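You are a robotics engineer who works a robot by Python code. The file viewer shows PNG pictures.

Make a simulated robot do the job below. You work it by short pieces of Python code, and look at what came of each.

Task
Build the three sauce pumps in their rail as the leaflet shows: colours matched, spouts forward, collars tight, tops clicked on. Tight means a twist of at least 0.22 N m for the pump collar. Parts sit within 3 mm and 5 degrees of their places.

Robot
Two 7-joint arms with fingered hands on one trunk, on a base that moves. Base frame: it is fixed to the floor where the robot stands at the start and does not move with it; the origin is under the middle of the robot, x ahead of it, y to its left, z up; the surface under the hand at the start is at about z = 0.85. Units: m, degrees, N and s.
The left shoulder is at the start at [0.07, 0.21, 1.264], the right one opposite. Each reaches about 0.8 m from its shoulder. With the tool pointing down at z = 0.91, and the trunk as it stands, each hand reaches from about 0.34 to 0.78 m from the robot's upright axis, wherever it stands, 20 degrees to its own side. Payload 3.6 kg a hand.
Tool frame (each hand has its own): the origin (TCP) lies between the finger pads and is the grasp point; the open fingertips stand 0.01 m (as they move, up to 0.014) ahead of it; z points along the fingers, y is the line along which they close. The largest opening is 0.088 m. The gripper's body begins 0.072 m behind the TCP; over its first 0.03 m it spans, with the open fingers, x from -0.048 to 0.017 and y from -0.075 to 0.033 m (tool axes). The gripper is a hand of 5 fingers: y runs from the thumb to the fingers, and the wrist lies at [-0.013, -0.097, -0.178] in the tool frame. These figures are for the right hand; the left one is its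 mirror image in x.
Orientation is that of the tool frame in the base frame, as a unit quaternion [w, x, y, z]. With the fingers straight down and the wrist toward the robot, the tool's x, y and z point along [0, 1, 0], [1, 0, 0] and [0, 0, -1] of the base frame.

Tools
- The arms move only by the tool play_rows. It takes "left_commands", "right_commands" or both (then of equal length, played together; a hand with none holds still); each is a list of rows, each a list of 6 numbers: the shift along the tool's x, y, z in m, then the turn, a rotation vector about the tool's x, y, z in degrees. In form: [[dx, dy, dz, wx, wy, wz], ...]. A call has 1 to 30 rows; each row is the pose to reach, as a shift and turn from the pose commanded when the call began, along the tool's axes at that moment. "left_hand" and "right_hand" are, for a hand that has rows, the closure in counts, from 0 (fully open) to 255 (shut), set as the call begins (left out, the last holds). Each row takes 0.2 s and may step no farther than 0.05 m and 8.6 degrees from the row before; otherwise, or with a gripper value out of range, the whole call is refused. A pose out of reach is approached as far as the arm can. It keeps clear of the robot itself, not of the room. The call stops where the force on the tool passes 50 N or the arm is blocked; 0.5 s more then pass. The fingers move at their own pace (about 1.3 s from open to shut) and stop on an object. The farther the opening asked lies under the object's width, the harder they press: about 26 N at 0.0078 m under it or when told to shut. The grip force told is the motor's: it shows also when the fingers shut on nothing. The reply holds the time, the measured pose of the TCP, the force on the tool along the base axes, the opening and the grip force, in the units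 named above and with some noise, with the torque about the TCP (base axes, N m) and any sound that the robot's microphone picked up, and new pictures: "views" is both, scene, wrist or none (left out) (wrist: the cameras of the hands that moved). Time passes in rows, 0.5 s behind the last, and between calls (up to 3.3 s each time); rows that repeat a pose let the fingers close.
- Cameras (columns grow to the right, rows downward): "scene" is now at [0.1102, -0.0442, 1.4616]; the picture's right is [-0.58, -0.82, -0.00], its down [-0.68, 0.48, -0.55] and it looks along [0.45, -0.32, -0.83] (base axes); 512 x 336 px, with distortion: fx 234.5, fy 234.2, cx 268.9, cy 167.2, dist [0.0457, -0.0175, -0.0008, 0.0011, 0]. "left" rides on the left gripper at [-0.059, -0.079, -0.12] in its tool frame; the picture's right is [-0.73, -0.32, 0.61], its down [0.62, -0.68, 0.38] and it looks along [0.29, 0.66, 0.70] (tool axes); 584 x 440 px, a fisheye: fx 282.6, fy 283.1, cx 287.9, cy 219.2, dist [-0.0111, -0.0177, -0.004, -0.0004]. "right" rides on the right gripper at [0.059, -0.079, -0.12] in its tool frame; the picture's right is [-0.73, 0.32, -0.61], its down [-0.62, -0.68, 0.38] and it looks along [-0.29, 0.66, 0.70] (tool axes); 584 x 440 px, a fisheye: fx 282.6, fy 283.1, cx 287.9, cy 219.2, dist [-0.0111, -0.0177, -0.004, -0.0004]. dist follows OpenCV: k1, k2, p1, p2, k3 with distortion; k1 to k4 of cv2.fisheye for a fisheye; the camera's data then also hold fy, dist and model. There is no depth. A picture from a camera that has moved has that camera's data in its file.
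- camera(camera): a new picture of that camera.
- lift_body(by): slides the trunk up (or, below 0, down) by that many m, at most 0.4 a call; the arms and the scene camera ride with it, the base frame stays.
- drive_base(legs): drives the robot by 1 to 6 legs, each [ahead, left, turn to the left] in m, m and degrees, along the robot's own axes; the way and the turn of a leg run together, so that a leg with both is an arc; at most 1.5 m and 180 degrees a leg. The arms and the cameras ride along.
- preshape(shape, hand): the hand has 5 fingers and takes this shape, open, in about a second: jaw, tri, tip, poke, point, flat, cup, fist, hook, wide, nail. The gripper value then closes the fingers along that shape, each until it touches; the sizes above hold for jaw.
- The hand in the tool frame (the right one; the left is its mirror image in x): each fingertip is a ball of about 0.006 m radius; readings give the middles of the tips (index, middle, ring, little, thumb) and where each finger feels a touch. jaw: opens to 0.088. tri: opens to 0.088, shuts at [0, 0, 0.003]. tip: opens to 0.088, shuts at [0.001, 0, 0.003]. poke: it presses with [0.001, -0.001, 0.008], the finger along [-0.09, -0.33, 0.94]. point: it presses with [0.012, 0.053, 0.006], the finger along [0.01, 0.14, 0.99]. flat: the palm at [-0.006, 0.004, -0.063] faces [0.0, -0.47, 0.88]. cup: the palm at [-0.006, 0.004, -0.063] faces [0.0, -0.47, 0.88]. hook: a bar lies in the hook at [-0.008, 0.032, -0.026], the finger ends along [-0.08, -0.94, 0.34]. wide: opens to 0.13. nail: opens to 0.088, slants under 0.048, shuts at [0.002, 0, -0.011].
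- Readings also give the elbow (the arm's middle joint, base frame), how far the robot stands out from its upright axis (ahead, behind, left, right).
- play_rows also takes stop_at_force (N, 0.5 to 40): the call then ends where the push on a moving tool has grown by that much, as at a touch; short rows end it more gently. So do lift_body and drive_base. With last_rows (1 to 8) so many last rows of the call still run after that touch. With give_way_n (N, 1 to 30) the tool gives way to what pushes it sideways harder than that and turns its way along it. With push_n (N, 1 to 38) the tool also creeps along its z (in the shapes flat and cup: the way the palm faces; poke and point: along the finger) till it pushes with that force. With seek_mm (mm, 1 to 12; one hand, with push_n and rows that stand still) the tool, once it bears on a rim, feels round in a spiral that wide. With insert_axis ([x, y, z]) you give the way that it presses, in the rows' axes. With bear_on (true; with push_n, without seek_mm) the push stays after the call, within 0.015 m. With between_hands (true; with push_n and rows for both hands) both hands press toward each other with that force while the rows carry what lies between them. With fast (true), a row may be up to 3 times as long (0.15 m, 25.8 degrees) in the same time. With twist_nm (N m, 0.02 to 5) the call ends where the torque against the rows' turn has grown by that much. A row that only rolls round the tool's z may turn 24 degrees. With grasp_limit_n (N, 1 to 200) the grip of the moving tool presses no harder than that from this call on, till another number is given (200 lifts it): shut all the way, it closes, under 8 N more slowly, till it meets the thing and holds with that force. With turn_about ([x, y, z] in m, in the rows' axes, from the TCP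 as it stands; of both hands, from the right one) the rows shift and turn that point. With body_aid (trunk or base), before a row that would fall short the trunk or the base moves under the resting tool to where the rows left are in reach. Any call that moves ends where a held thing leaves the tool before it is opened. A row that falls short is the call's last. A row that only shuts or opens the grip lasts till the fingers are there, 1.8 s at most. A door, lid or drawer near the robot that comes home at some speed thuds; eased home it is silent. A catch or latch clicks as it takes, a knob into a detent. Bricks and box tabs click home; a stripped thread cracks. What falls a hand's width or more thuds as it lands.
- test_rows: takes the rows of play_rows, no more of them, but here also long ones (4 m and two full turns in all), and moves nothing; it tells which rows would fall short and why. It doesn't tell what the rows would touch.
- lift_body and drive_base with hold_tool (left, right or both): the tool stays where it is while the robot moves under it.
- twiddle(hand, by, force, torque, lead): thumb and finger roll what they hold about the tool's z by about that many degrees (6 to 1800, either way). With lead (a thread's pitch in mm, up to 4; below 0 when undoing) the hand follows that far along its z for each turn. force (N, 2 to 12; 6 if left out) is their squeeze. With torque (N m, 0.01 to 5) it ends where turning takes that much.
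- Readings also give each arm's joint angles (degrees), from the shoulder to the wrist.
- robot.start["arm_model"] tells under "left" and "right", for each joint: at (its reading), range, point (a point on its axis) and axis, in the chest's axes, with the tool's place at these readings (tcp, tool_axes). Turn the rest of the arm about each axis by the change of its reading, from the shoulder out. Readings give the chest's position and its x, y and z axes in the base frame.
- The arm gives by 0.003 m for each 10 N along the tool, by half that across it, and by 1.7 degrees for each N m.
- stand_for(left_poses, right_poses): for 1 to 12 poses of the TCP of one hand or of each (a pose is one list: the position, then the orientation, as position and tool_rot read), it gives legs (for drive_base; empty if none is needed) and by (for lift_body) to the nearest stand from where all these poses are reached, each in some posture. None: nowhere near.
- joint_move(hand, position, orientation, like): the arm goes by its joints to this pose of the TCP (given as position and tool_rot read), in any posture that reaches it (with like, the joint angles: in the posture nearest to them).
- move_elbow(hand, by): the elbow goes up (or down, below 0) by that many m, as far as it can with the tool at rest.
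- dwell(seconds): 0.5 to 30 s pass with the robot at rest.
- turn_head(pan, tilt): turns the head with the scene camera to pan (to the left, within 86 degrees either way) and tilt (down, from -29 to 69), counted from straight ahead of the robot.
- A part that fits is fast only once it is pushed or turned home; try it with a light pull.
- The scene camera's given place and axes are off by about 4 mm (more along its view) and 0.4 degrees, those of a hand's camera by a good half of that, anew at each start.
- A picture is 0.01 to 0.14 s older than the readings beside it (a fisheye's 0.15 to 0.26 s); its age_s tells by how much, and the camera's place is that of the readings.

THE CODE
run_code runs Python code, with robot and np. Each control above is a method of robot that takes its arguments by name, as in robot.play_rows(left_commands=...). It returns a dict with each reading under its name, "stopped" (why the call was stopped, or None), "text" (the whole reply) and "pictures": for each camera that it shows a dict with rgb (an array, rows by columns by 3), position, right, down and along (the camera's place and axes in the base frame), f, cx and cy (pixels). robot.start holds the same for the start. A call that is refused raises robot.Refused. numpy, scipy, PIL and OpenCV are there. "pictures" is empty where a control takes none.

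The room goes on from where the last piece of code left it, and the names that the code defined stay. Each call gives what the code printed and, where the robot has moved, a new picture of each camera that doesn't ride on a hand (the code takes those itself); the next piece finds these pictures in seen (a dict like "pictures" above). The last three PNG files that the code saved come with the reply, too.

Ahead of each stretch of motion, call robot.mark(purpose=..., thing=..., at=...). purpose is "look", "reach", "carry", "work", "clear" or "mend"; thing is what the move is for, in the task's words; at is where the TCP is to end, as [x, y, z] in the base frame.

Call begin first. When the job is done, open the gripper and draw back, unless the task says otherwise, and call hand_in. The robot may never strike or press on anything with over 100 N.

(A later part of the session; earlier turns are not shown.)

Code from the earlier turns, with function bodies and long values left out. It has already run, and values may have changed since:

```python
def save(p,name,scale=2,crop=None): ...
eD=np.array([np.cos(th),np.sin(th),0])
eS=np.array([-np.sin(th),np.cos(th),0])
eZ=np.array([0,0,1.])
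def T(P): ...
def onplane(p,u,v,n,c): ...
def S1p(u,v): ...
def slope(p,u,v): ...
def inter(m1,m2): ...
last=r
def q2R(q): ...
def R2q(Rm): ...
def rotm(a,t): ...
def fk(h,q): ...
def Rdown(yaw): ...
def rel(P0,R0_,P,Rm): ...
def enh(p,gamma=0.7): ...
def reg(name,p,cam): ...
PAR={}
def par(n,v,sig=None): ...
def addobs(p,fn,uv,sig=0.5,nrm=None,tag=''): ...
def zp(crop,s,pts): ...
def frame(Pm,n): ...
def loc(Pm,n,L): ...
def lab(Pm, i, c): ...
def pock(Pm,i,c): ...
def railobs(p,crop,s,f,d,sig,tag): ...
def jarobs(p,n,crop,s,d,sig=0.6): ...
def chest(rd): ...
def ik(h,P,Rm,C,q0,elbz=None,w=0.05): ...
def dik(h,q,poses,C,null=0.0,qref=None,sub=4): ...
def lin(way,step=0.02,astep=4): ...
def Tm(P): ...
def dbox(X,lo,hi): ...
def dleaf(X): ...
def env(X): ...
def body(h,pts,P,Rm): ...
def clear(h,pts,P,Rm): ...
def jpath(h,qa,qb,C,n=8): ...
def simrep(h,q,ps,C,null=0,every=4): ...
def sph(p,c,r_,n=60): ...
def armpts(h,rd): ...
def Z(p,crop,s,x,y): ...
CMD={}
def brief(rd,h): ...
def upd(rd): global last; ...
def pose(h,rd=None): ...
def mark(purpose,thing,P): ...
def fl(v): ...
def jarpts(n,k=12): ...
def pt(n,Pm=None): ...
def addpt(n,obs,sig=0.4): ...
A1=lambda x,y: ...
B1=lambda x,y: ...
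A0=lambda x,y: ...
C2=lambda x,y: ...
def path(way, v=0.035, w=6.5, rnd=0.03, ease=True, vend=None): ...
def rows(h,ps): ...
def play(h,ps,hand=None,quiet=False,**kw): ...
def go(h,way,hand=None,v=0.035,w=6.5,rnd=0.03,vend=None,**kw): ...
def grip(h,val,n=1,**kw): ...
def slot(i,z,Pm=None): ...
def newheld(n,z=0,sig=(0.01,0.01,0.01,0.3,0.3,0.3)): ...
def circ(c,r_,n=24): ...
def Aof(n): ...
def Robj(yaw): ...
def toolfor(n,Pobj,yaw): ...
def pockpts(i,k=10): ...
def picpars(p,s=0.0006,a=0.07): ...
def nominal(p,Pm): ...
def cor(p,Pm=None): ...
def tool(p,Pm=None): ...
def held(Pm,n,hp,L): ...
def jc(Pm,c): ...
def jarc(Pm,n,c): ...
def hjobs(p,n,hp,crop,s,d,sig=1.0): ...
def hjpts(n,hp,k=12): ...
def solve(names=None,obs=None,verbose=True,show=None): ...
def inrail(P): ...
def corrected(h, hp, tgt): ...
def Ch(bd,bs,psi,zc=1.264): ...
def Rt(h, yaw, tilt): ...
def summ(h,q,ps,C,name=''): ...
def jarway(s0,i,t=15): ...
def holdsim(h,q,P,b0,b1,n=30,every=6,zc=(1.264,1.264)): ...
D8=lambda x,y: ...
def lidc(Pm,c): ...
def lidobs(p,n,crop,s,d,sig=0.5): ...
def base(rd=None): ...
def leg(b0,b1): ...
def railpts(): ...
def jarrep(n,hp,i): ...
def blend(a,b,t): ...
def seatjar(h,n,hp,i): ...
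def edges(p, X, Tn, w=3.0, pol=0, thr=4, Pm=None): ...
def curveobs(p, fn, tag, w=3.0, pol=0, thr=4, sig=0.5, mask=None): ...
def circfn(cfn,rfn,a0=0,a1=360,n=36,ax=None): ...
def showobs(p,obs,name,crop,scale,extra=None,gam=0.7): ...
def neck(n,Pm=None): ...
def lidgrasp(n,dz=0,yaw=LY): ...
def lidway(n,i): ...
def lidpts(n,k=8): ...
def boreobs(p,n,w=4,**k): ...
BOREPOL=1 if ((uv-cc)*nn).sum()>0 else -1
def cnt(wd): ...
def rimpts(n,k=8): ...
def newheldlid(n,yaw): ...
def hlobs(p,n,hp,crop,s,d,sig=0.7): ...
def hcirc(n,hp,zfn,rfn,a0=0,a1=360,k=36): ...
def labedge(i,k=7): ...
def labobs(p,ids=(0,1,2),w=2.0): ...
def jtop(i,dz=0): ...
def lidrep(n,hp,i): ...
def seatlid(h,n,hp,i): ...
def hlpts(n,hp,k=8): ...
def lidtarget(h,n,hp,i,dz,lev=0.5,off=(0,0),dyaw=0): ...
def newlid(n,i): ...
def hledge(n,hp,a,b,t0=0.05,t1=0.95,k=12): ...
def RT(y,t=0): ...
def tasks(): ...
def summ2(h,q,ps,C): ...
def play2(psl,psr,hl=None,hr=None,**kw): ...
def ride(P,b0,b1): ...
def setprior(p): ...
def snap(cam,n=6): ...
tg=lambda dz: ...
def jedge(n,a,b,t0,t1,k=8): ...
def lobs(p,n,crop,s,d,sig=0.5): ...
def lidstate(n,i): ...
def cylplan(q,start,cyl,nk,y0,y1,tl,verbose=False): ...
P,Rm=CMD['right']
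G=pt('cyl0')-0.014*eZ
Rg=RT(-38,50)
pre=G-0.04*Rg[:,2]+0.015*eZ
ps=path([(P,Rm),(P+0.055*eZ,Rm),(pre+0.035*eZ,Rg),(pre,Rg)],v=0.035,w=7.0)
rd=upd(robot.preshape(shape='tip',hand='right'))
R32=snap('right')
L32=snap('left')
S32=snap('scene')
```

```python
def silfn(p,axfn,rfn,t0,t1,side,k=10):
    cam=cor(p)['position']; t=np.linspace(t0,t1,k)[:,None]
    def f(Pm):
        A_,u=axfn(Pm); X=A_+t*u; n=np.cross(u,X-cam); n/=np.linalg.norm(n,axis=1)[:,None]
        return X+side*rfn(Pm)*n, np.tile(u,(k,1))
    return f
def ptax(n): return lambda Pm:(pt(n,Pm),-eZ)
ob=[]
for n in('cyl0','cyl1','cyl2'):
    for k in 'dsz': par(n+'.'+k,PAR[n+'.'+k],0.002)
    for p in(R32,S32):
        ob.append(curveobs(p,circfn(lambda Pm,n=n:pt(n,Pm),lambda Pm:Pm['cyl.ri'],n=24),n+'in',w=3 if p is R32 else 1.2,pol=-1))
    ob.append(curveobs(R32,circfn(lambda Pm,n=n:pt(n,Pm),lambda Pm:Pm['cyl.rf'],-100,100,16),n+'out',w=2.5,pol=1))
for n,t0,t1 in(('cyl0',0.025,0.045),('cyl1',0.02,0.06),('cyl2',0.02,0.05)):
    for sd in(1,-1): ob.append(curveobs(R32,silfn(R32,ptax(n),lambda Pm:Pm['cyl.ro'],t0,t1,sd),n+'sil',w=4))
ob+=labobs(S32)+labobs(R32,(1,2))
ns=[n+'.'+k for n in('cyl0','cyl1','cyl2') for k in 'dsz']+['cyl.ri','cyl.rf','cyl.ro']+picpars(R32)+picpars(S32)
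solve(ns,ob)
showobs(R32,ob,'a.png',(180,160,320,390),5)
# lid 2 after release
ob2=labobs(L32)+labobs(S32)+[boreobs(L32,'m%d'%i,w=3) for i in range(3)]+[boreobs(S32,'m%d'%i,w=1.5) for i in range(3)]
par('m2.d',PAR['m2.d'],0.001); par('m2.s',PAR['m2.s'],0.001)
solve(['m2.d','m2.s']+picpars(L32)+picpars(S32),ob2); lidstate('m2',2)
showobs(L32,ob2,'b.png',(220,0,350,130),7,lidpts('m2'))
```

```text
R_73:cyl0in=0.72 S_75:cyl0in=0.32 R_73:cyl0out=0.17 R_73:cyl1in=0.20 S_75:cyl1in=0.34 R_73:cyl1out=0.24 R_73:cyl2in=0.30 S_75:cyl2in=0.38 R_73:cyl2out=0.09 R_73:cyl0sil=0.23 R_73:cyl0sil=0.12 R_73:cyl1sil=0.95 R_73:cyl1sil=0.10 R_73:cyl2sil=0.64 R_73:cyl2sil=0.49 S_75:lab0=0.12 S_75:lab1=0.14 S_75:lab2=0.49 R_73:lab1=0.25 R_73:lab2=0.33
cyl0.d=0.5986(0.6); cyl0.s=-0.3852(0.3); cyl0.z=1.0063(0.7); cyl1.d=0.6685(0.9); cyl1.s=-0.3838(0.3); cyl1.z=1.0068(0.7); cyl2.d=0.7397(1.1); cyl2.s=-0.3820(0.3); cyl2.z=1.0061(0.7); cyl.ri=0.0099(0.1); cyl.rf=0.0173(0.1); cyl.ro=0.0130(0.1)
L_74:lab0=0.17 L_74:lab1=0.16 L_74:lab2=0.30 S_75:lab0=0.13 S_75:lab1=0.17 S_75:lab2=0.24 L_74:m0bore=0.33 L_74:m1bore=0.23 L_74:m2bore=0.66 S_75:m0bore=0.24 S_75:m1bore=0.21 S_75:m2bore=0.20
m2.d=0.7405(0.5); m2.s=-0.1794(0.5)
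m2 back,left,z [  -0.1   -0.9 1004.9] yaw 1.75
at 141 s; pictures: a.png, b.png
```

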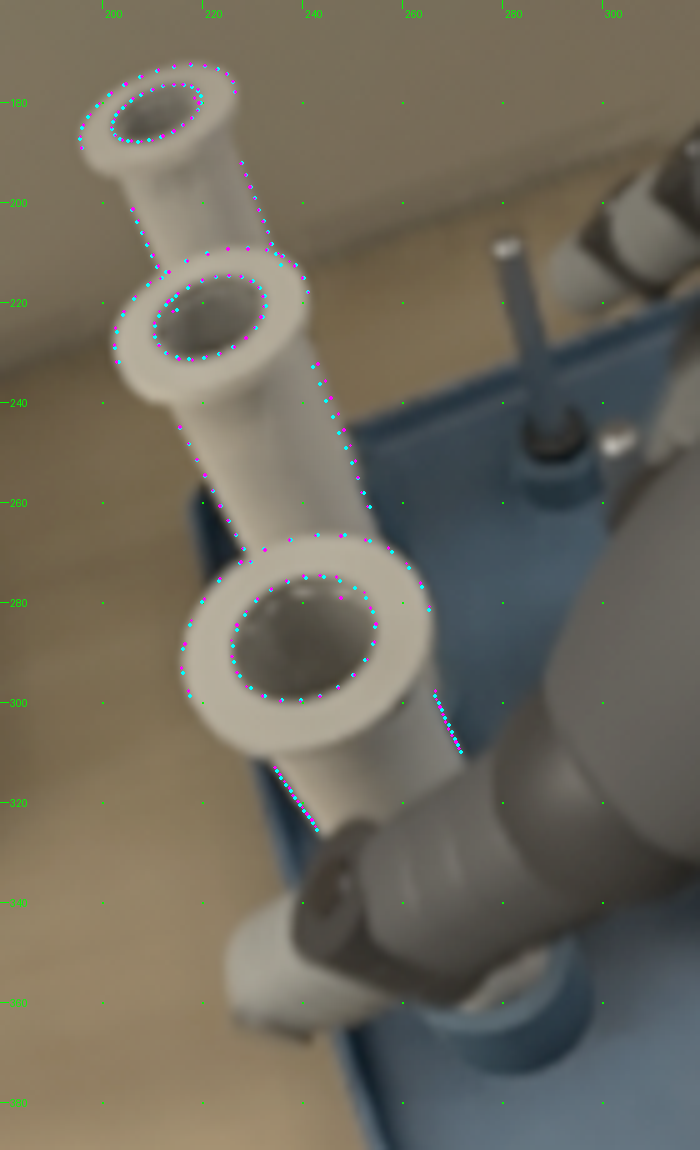

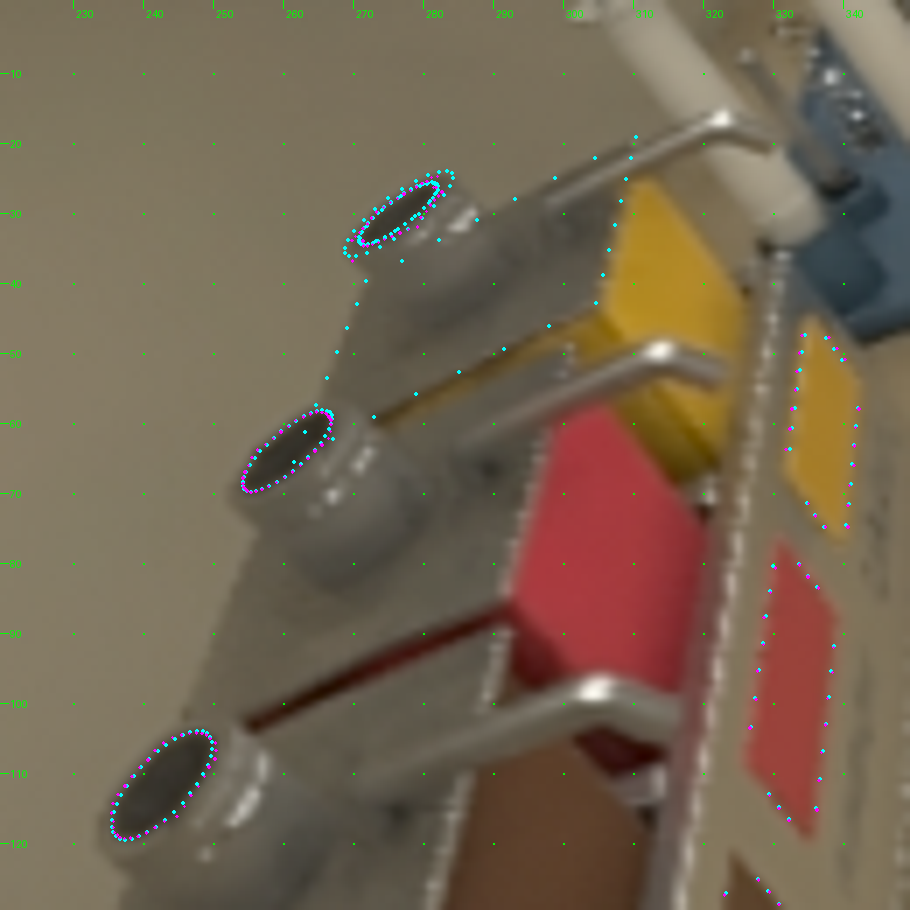

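```python
TIPC=np.array([0.0007,0,0.0027])
def tcp_for(X,Rm,off=TIPC): return X-Rm@off
Rg=RT(-38,50); X=pt('cyl0')-0.0165*eZ; G=tcp_for(X,Rg)
tg=corrected('right',R32,(G,Rg)); print(T(tg[0]-G))
mark('reach','cylinder',G)
rd=go('right',[tg],cnt(0.055),v=0.025,vend=0.004)
R33=snap('right')
def cyltop(p,n,w=3): return [curveobs(p,circfn(lambda Pm:pt(n,Pm),lambda Pm:Pm['cyl.ri'],n=24),n+'in',w=w,pol=-1)]
ob=cyltop(R33,'cyl0',4)+cyltop(R33,'cyl1')+cyltop(R33,'cyl2')
solve(picpars(R33),ob)
P,Rm=tool(R33); print('axis point in tool',(Rm.T@(X-P)).round(4),'horizontal miss',T(X-P-Rm@TIPC).round(4)); print(rd['right_fingertips'])
showobs(R33,ob,'a.png',(160,120,380,380),4)
```

```text
[-0.0004 -0.0001  0.0019]
t=142.5 stop=None right pos=[ 0.5961 -0.3885  0.9916] y=[ 0.789 -0.614  0.002] z=[ 0.473  0.606 -0.64 ] F=[-1.3 -0.   0.3] M=[-0.03 -0.04  0.01] w=0.0548 ff=0.1
   q [96.6, 97.7, -128.2, 113.6, -2.5, -26.2, 156.1] elbow [ 0.211 -0.577  1.241] chest [-0.0351 -0.0944  1.2614] {'shelf': (0.214, 'cam'), 'leaf': (0.073, 'cam'), 'wall': (0.233, 'fing')}
    {"right joints allow a turn about the tool's z of": [170.0, -20.0]}
   meas-cmd [-0.0006 -0.0012 -0.0014] [ 0.31 -0.32  0.25]
R_76:cyl0in=0.29 R_76:cyl1in=0.54 R_76:cyl2in=0.30

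axis point in tool [-0.     -0.0015  0.0043] horizontal miss [-0.0007  0.0015 -0.0016]
[[-0.0001, 0.0319, 0.0043], [-0.0069, -0.0027, -0.0392], [-0.0208, -0.0058, -0.045], [-0.0306, -0.0068, -0.0518], [-0.0001, -0.0333, 0.0031]]
at 143 s; pictures: scene, a.png
```

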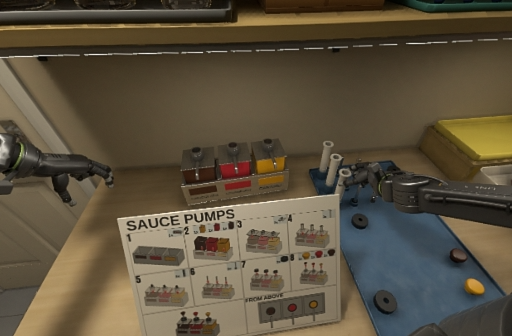

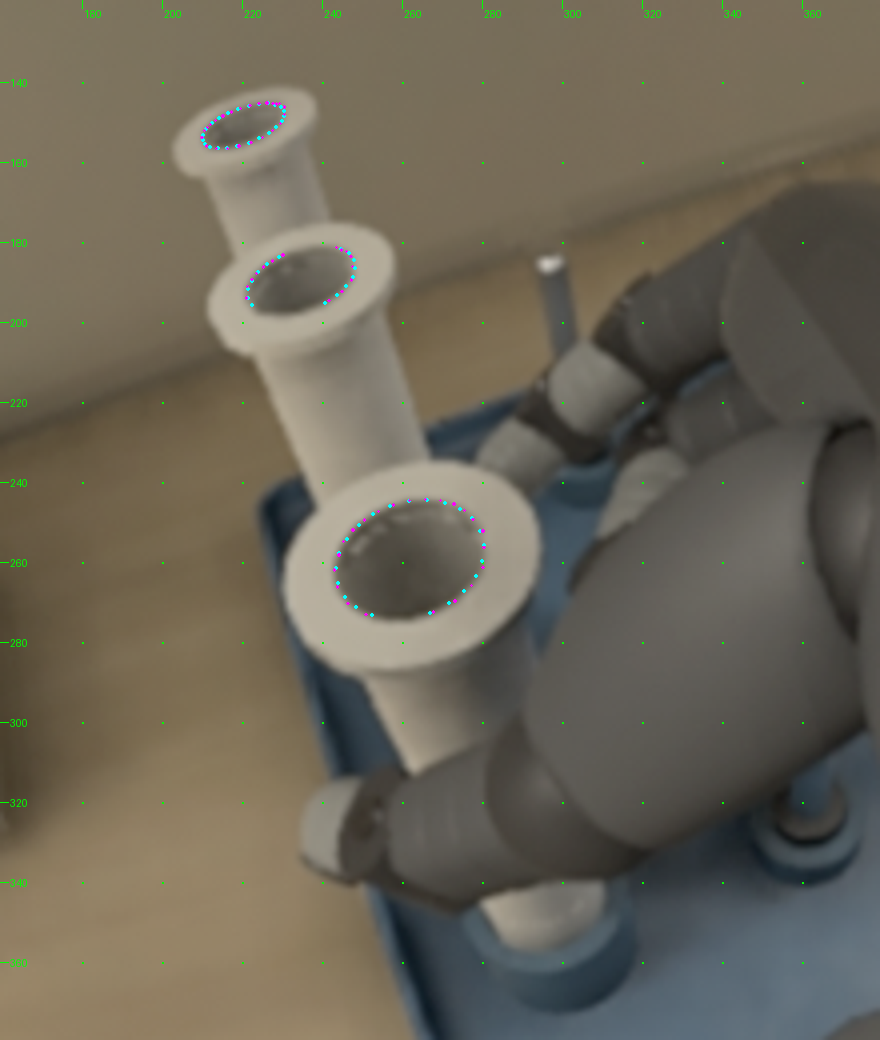

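```python
rd=grip('right',255,5,grasp_limit_n=14); print(rd['right_fingertips'])
R34=snap('right'); save(R34,'a.png',4,(160,120,380,380))
```

```text
t=145.3 stop=None right pos=[ 0.5959 -0.3882  0.9914] y=[ 0.79  -0.613 -0.002] z=[ 0.469  0.608 -0.641] F=[-0.2 -0.1 -0.7] M=[ 0.01  0.09 -0.02] w=0.018 ff=13.5
   q [96.5, 97.6, -128.0, 113.6, -2.0, -26.2, 155.7] elbow [ 0.21  -0.575  1.244] chest [-0.0352 -0.0944  1.2614] {'shelf': (0.214, 'cam'), 'leaf': (0.073, 'cam'), 'wall': (0.233, 'fing')}
    {'left_mean force': [-0.13, -0.13, 0.19], 'right_mean force': [-0.24, 0.12, -0.02], 'right_touch': [[0.0036, 0.0107, 0.004], None, None, None, [0.0006, -0.0144, 0.0018]], "right joints allow a turn about the tool's z of": [170.0, -20.0]}
   meas-cmd [-0.0008 -0.0009 -0.0016] [ 0.38 -0.07  0.33]
[[0.0051, 0.013, 0.003], [-0.0065, -0.0025, -0.0478], [-0.0209, -0.0047, -0.0544], [-0.0313, -0.0055, -0.058], [0.0009, -0.0175, 0.0022]]
at 145 s; pictures: scene, a.png
```

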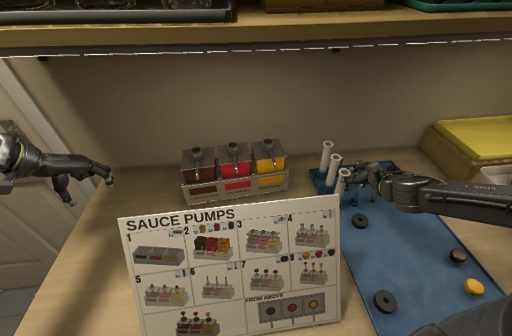

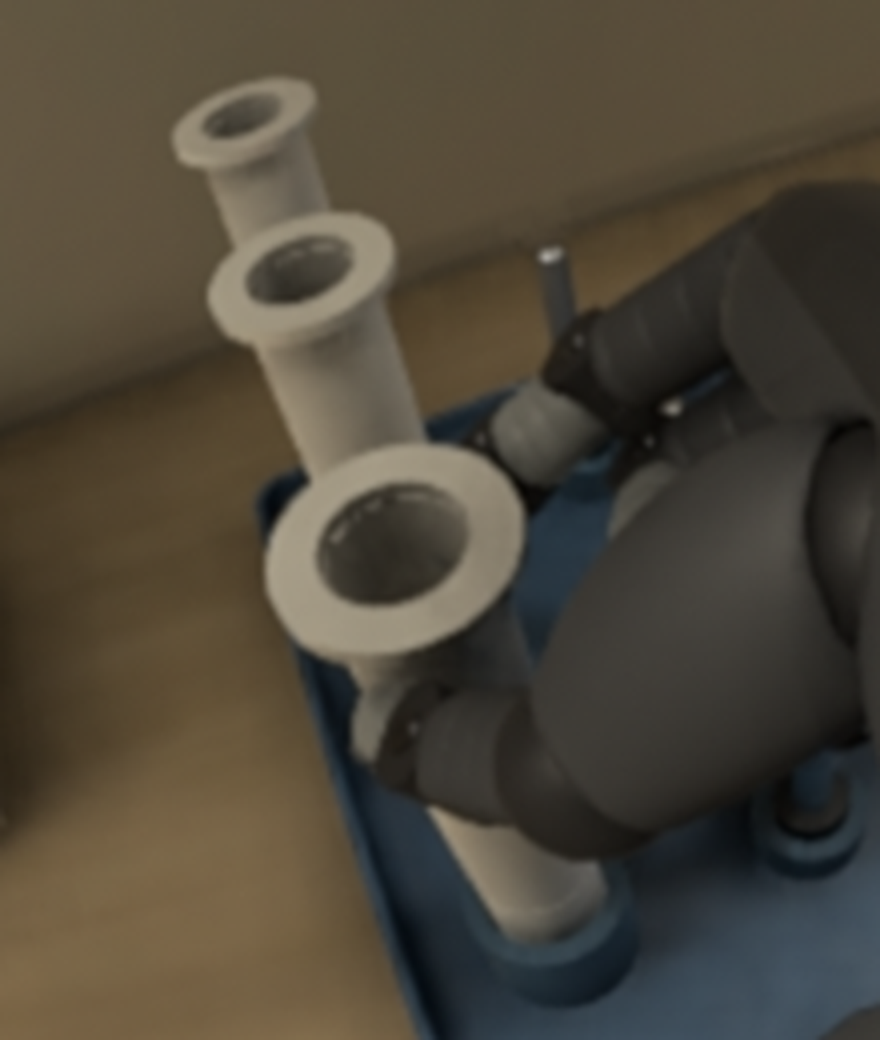

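```python
P,Rm=CMD['right']; Rn=RT(-5,50)
top=tcp_for(neck('m0')+0.151*eZ,Rn,np.array([0.002,-0.002,0.003]))
mid=P*0.8+top*0.2; mid[2]=top[2]-0.005
ps=path([(P,Rm),(P+0.045*eZ,Rm)],v=0.014,w=6,vend=0.014)
ps+=path([(P+0.045*eZ,Rm),(P+0.10*eZ,Rm),(mid,rotm(eZ,np.radians(8))@Rm),(top,Rn)],v=0.035,w=6,rnd=0.04,vend=0.006)
print(len(ps)); simrep('right',np.array(last['right_joint angles']),ps,chest(last),every=3)
```

```text
21
[ 0.597 -0.387  0.999] [  96.   98. -126.  114.    2.  -27.  152.] 0.0 [ 0.21 -0.57  1.24] {'shelf': (0.205, 'cam'), 'leaf': (0.073, 'cam'), 'wall': (0.232, 'fing')}
[ 0.597 -0.387  1.038] [  93.  101. -116.  118.   17.  -28.  137.] 0.0 [ 0.2  -0.58  1.25] {'shelf': (0.167, 'cam'), 'leaf': (0.085, 'cam'), 'wall': (0.232, 'fing')}
[ 0.602 -0.37   1.111] [  91.  102. -100.  122.   40.  -35.  118.] 0.0 [ 0.19 -0.58  1.26] {'shelf': (0.095, 'cam'), 'leaf': (0.108, 'wrist'), 'wall': (0.226, 'fing')}
[ 0.624 -0.297  1.178] [ 95.  92. -91. 120.  54. -45. 109.] 0.0 [ 0.25 -0.56  1.26] {'shelf': (0.025, 'cam'), 'leaf': (0.128, 'wrist'), 'wall': (0.198, 'fing')}
[ 0.654 -0.198  1.183] [ 95.  75. -91. 113.  53. -46. 112.] 0.0 [ 0.32 -0.52  1.27] {'shelf': (0.015, 'wrist'), 'leaf': (0.126, 'wrist'), 'wall': (0.163, 'fing')}
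[ 0.685 -0.098  1.185] [ 95.  58. -91. 101.  54. -44. 110.] 0.0 [ 0.39 -0.45  1.28] {'shelf': (0.011, 'wrist'), 'leaf': (0.125, 'fore'), 'wall': (0.128, 'fing')}
[0.715 0.002 1.186] [ 94.  40. -92.  82.  63. -39. 100.] 0.0 [ 0.43 -0.37  1.28] {'shelf': (0.016, 'wrist'), 'leaf': (0.117, 'fore'), 'wall': (0.093, 'fing')}
[0.726 0.036 1.187] [ 94.  33. -91.  73.  68. -37.  93.] 0.0 [ 0.44 -0.33  1.28] {'shelf': (0.024, 'wrist'), 'leaf': (0.111, 'upper'), 'wall': (0.081, 'fing')}
at 145 s; pictures: none, as the robot has not moved
```

```python
mid[2]=1.168
ps=path([(P,Rm),(P+0.045*eZ,Rm)],v=0.012,w=6,vend=0.012)
ps+=path([(P+0.045*eZ,Rm),(P+0.10*eZ,Rm),(mid,rotm(eZ,np.radians(8))@Rm),(top,Rn)],v=0.03,w=6,rnd=0.04,vend=0.005)
summ('right',np.array(last['right_joint angles']),ps,chest(last))
mark('carry','cylinder',neck('m0')+0.015*eZ)
rd=play('right',ps); print(rd['right_fingertips'])
R35=snap('right'); L35=snap('left'); S35=snap('scene')
save(R35,'a.png',2); save(L35,'b.png',5,(170,0,350,160)); save(S35,'c.png',6,(150,70,290,200))
```

```text
err 0.0 minmargin [74. 44. 21. 22. 96. 36. 19.] elb 73 {'shelf': (0.014, 'wrist'), 'leaf': (0.072, 'cam'), 'wall': (0.081, 'fing')} end [ 95.  33. -93.  73.  68. -36.  93.] [ 0.44 -0.33  1.28]
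t=151.5 stop=None right pos=[0.7265 0.0344 1.1863] y=[ 0.996 -0.084  0.003] z=[ 0.066  0.766 -0.64 ] F=[ 0.1  0.6 -0.7] M=[ 0.01 -0.03 -0.03] w=0.0172 ff=14.2
   q [95.5, 33.5, -93.3, 73.9, 68.0, -35.6, 94.2] elbow [ 0.437 -0.335  1.285] chest [-0.0341 -0.0938  1.2612] {'shelf': (0.022, 'wrist'), 'leaf': (0.116, 'upper'), 'wall': (0.081, 'fing')}
    {'right_touch': [[0.0014, 0.0102, 0.0042], None, None, None, [0.0001, -0.0145, 0.0018]], "right joints allow a turn about the tool's z of": [70.0, -20.0]}
   meas-cmd [ 0.0007 -0.002  -0.0005] [ 0.21 -0.18  0.18]
[[-0.0004, 0.0136, 0.0026], [-0.0073, -0.0024, -0.0498], [-0.0205, -0.0038, -0.0553], [-0.0313, -0.0047, -0.0595], [-0.0002, -0.0178, 0.0027]]
at 151 s; pictures: scene, a.png, b.png, c.png
```

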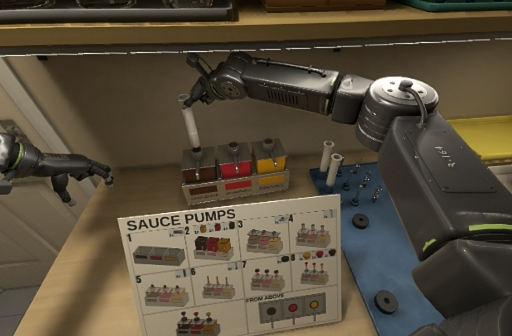

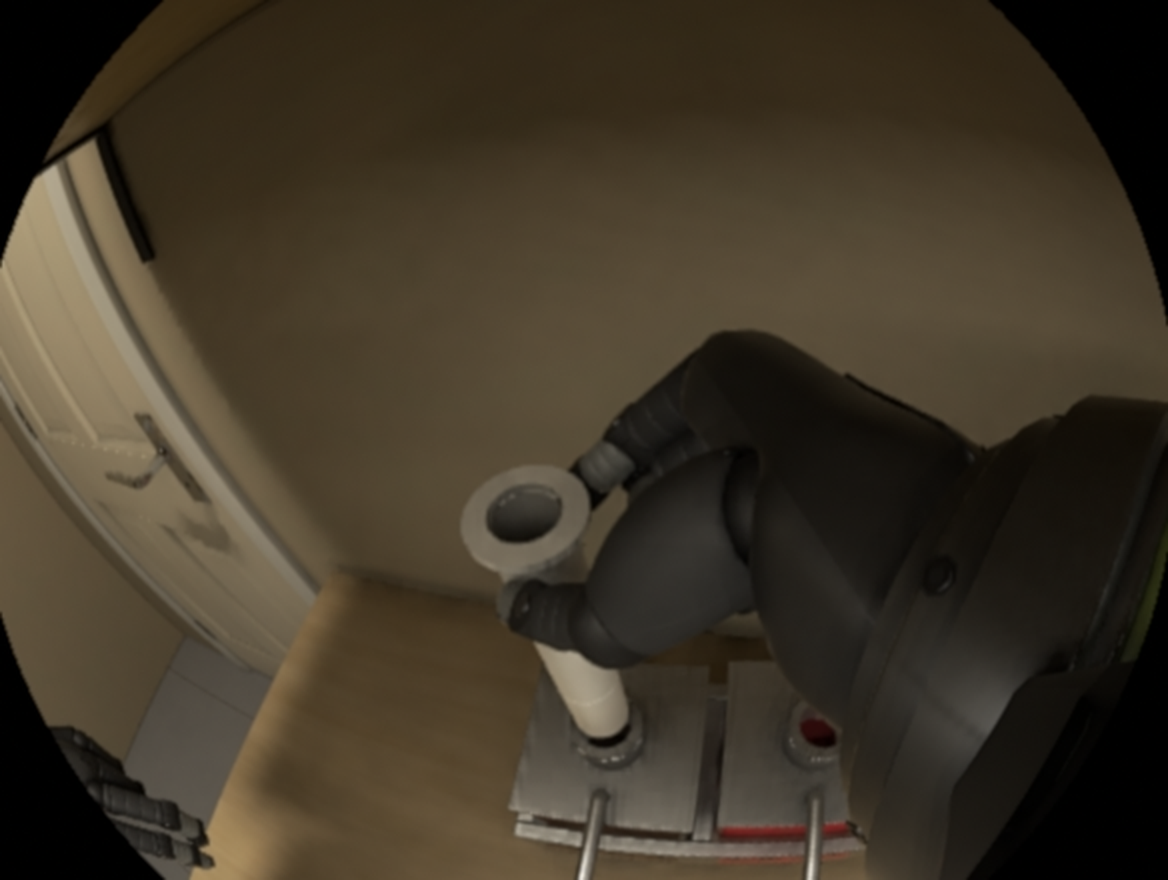

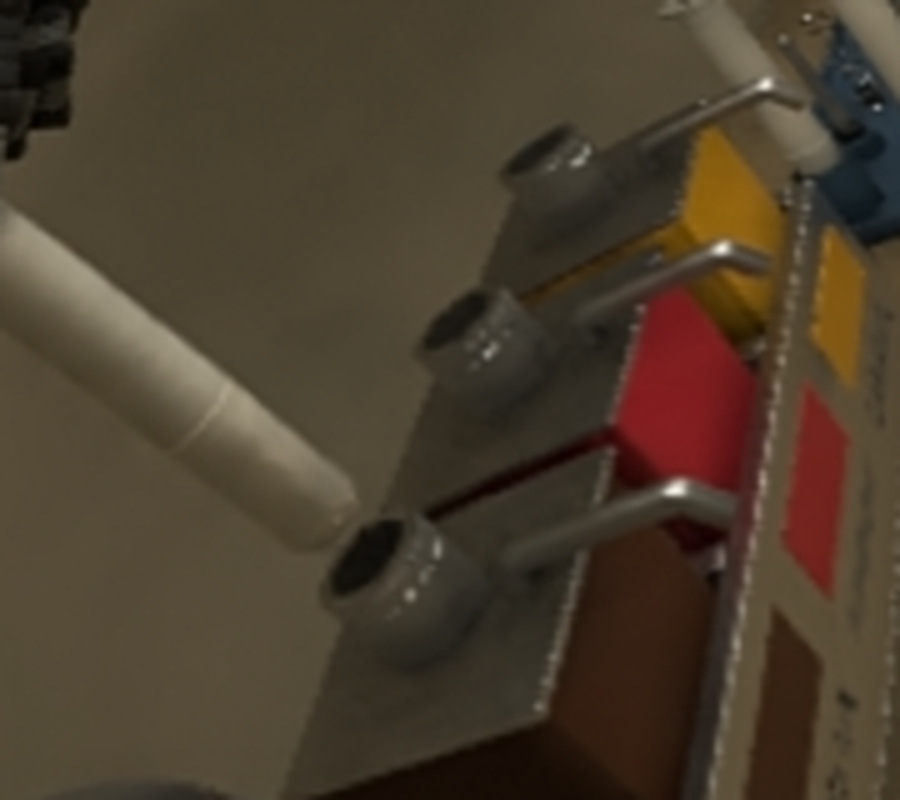

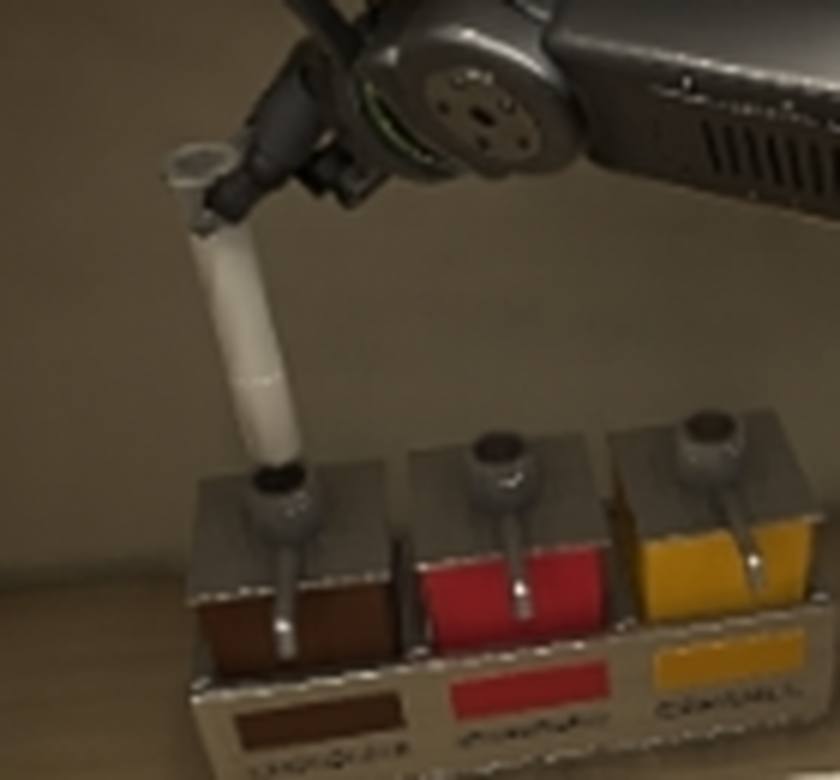

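```python
def newrod(n,P,s=0.004,st=0.05):
    for k,v in zip('dsz',T(P)): par(n+'.'+k,v,s)
    par(n+'.td',0,st); par(n+'.ts',0,st); return [n+'.'+k for k in('d','s','z','td','ts')]
def rodu(n,Pm): u=Pm[n+'.td']*eD+Pm[n+'.ts']*eS-eZ; return u/np.linalg.norm(u)
def rodax(n): return lambda Pm:(pt(n,Pm),rodu(n,Pm))
def rodat(n,t,Pm=None): Pm=Pm or PAR; return pt(n,Pm)+t*rodu(n,Pm)
def rodax2(n): 
    def f(Pm): u=rodu(n,Pm); a=eD-u*(u@eD); a/=np.linalg.norm(a); return a,np.cross(-u,a)
    return f
def rodcirc(n,tfn,rfn,a0=0,a1=360,k=24): return circfn(lambda Pm:rodat(n,tfn(Pm),Pm),rfn,a0,a1,k,rodax2(n))
par('cyl.rl',0.0118,0.001); par('cyl.L',0.15,0.004); par('cyl.rb',0.0105,0.002)
def cylobs(n,Rp,Lp,Sp,w=4,tL=(0.06,0.105),tR=(0.075,0.105)):
    ob=[curveobs(Rp,rodcirc(n,lambda Pm:0,lambda Pm:Pm['cyl.rf'],-60,120,20),'fl',w=w,pol=1)]
    for sd in(1,-1):
        for p,(t0,t1),ww in((Rp,tR,w),(Lp,tL,w),(Sp,(0.045,0.105),w/2)):
            ob.append(curveobs(p,silfn(p,rodax(n),lambda Pm:Pm['cyl.ro'],t0,t1,sd,8),'sil',w=ww))
            ob.append(curveobs(p,silfn(p,rodax(n),lambda Pm:Pm['cyl.rl'],0.118,0.142,sd,6),'low',w=ww))
    return ob
ns=newrod('hc0',neck('m0')+0.165*eZ)
for it,w in enumerate((6,3,2)):
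    ob=cylobs('hc0',R35,L35,S35,w)+labobs(L35)+labobs(S35)+[boreobs(L35,'m%d'%i,w=2.5) for i in range(3)]+[boreobs(S35,'m%d'%i,w=1.5) for i in (1,2)]+[boreobs(R35,'m1',w=3)]
    solve(ns+['cyl.rl']+picpars(R35)+picpars(L35)+picpars(S35),ob,verbose=it==2)
ex=np.vstack([rodcirc('hc0',lambda Pm:0.15,lambda Pm:0.0118)(PAR)[0],circ(neck('m0'),0.0131),circ(neck('m0'),0.018)])
showobs(R35,ob,'a.png',(220,220,430,420),5,ex); showobs(L35,ob,'b.png',(165,30,275,140),8,ex); showobs(S35,ob,'c.png',(170,85,230,165),12,ex)
print('top',T(pt('hc0')-neck('m0')),'bottom',T(rodat('hc0',0.15)-neck('m0')))
```

```text
R_78:sil=1.25 L_79:sil=0.91 S_80:sil=0.79
hc0.d=0.7266(0.5); hc0.s=0.0401(0.4); hc0.z=1.2016(0.6); hc0.td=-0.0160(4.5); hc0.ts=-0.0072(2.9); cyl.rl=0.0124(0.1)
top [ 0.0024 -0.      0.1661] bottom [ 0.     -0.0011  0.0162]
at 151 s; pictures: a.png, b.png, c.png
```

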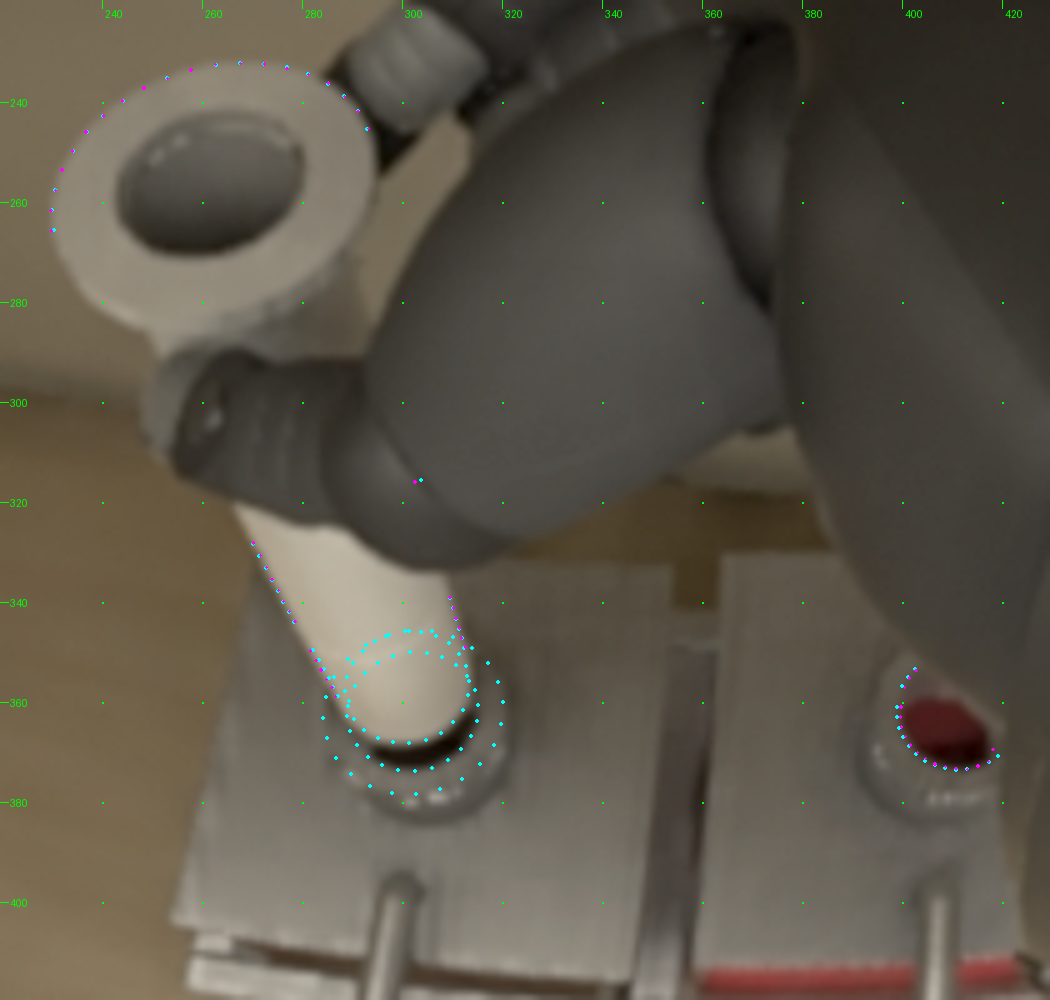

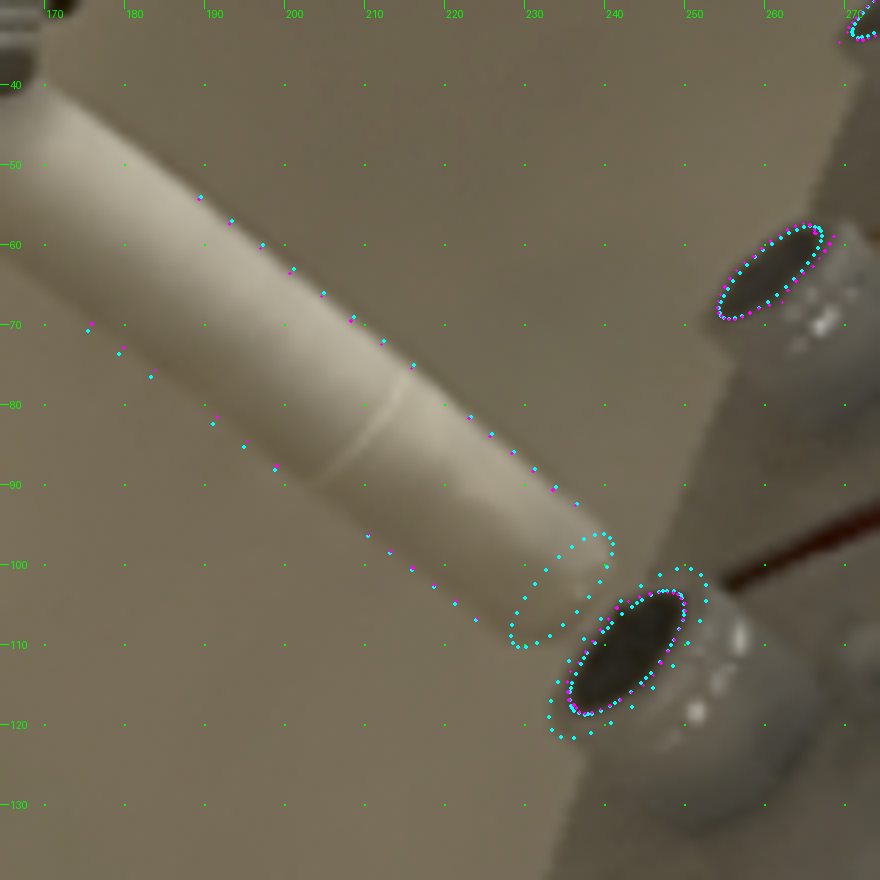

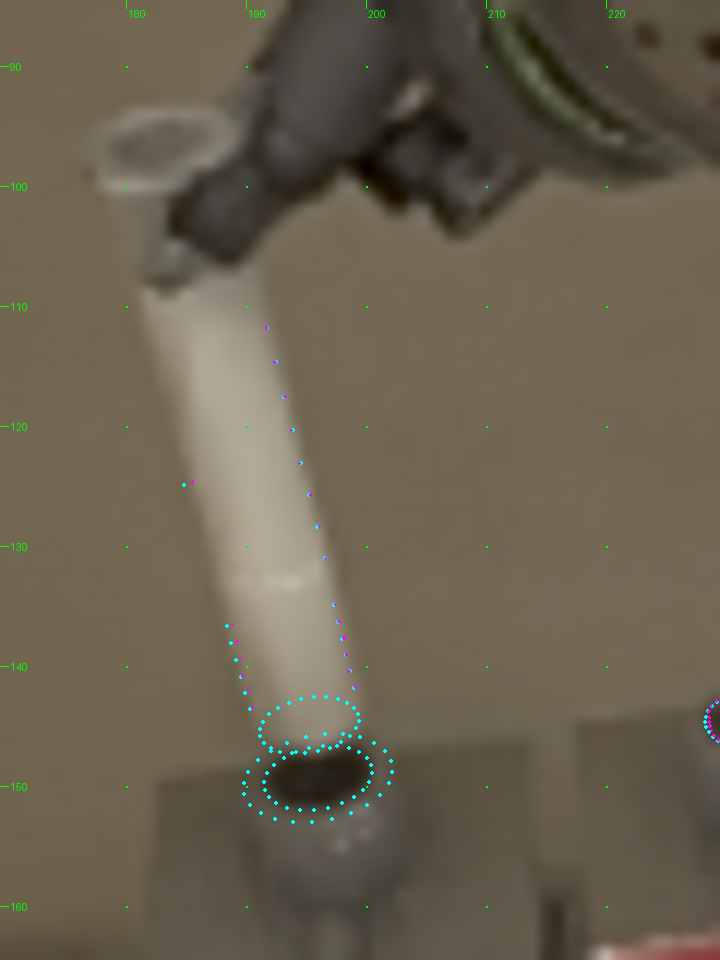

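```python
P,Rm=CMD['right']
d0=0.0009*eS
ps=[(P+d0*min(1,k/0.008)-k*eZ,Rm) for k in(0.004,0.008,0.012,0.0145,0.0165,0.0185,0.0205,0.023,0.027,0.032)]
rd=play('right',ps,stop_at_force=3)
R36=snap('right'); L36=snap('left'); S36=snap('scene')
save(R36,'a.png',4,(220,220,430,420)); save(L36,'b.png',5,(170,0,350,160)); save(S36,'c.png',6,(150,70,290,200))
```

```text
t=154.0 stop=None right pos=[0.7268 0.0364 1.1553] y=[ 0.996 -0.084  0.003] z=[ 0.066  0.766 -0.64 ] F=[0.  0.8 0. ] M=[-0.01 -0.03 -0.02] w=0.0172 ff=14.1
   q [92.0, 33.7, -93.4, 74.5, 63.2, -33.4, 97.2] elbow [ 0.435 -0.334  1.267] chest [-0.034  -0.0938  1.2612] {'shelf': (0.046, 'fore'), 'leaf': (0.1, 'fore'), 'wall': (0.08, 'fing')}
    {'right_touch': [[0.0012, 0.0109, 0.0041], None, None, None, [0.0002, -0.014, 0.0018]], "right joints allow a turn about the tool's z of": [70.0, -20.0]}
   meas-cmd [ 0.0009 -0.0009  0.0005] [ 0.21 -0.18  0.18]
at 154 s; pictures: scene, a.png, b.png, c.png
```

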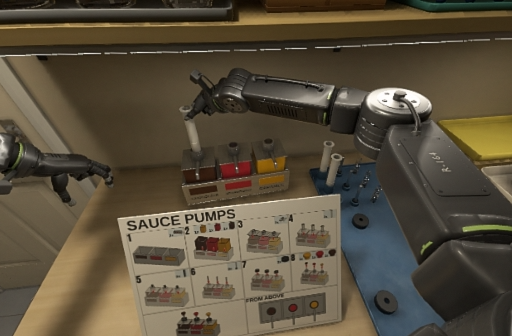

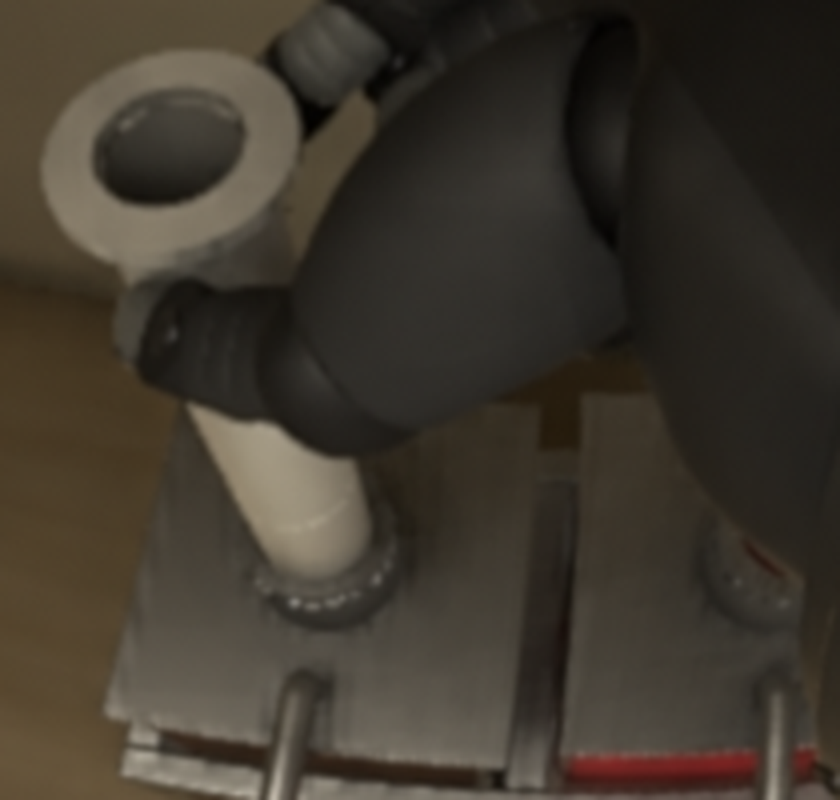

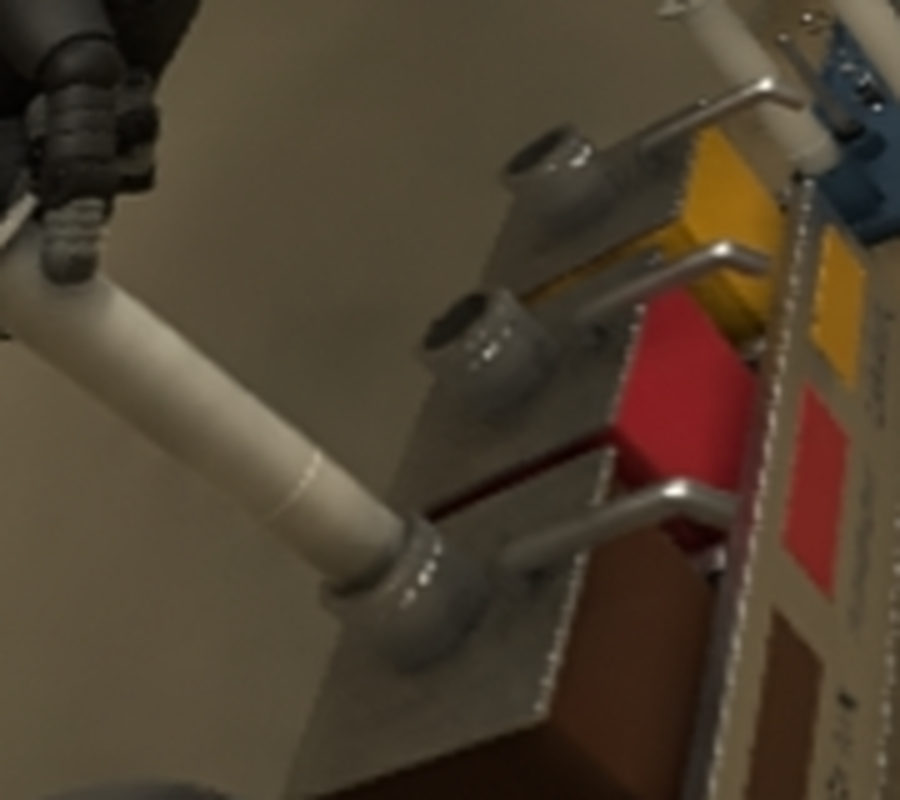

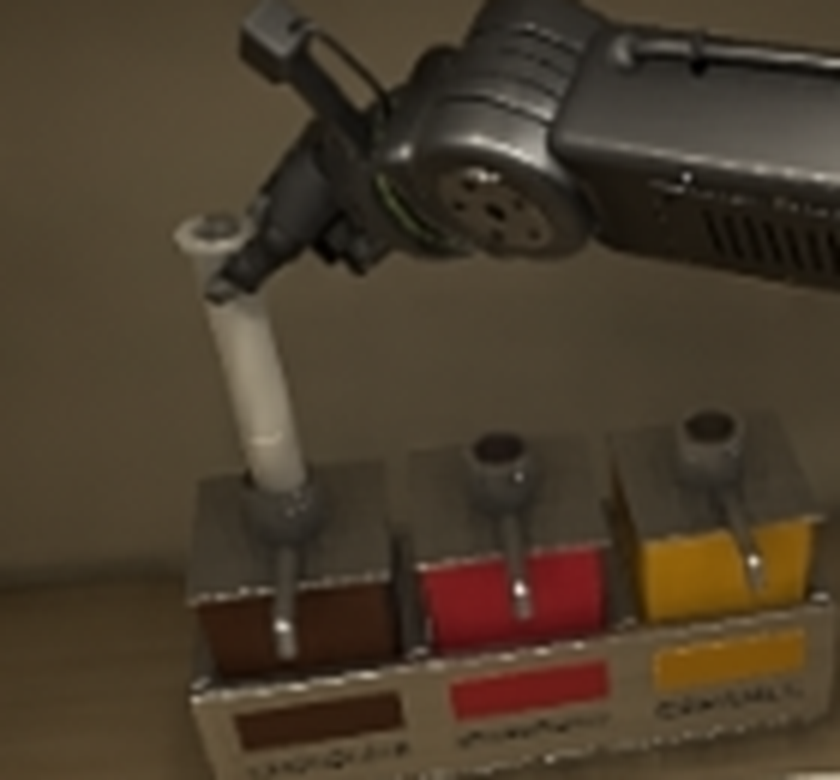

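```python
P,Rm=CMD['right']
E=P-0.109*eZ-0.0024*eD-0.0016*eS
rd=go('right',[(E,Rm)],v=0.016,vend=0.004)
if not rd['stopped'] and abs(rd['right_wrist_force'][2])<3:
    mark('clear','cylinder',E)
    rd=grip('right',cnt(0.055),2)
R37=snap('right'); L37=snap('left'); S37=snap('scene')
save(R37,'a.png',4,(180,200,430,420)); save(L37,'b.png',5,(170,0,350,160)); save(S37,'c.png',6,(150,70,290,200))
```

```text
t=156.4 stop=None right pos=[0.7241 0.0346 1.0466] y=[ 0.997 -0.083  0.005] z=[ 0.067  0.765 -0.641] F=[0.9 1.  0. ] M=[ 0.04  0.02 -0.01] w=0.0172 ff=13.9
   q [79.9, 32.0, -94.2, 70.7, 47.6, -24.3, 106.6] elbow [ 0.432 -0.325  1.212] chest [-0.0331 -0.0924  1.2657] {'shelf': (0.115, 'upper'), 'leaf': (0.039, 'fore'), 'wall': (0.083, 'fing')}
    {'right_touch': [[0.0011, 0.0096, 0.0036], None, None, None, [0.0, -0.0144, 0.0019]], "right joints allow a turn about the tool's z of": [70.0, -70.0]}
   meas-cmd [ 0.0007 -0.0011  0.0008] [ 0.12 -0.3   0.23]
t=158.3 stop=None right pos=[0.7239 0.0342 1.0465] y=[ 0.997 -0.083  0.005] z=[ 0.067  0.765 -0.641] F=[ 0.3 -0.4  1.1] M=[-0.01  0.03 -0.01] w=0.0571 ff=0.1
   q [79.9, 32.1, -94.2, 70.8, 47.7, -24.3, 106.5] elbow [ 0.431 -0.331  1.214] chest [-0.0333 -0.0926  1.2657] {'shelf': (0.115, 'upper'), 'leaf': (0.039, 'fore'), 'wall': (0.083, 'fing')}
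    {'left_mean force': [-0.07, 0.1, 0.19], 'right_mean force': [0.24, 0.28, 0.13], "right joints allow a turn about the tool's z of": [70.0, -70.0]}
   meas-cmd [ 0.0004 -0.0015  0.0007] [ 0.12 -0.3   0.23]
at 158 s; pictures: scene, a.png, b.png, c.png
```

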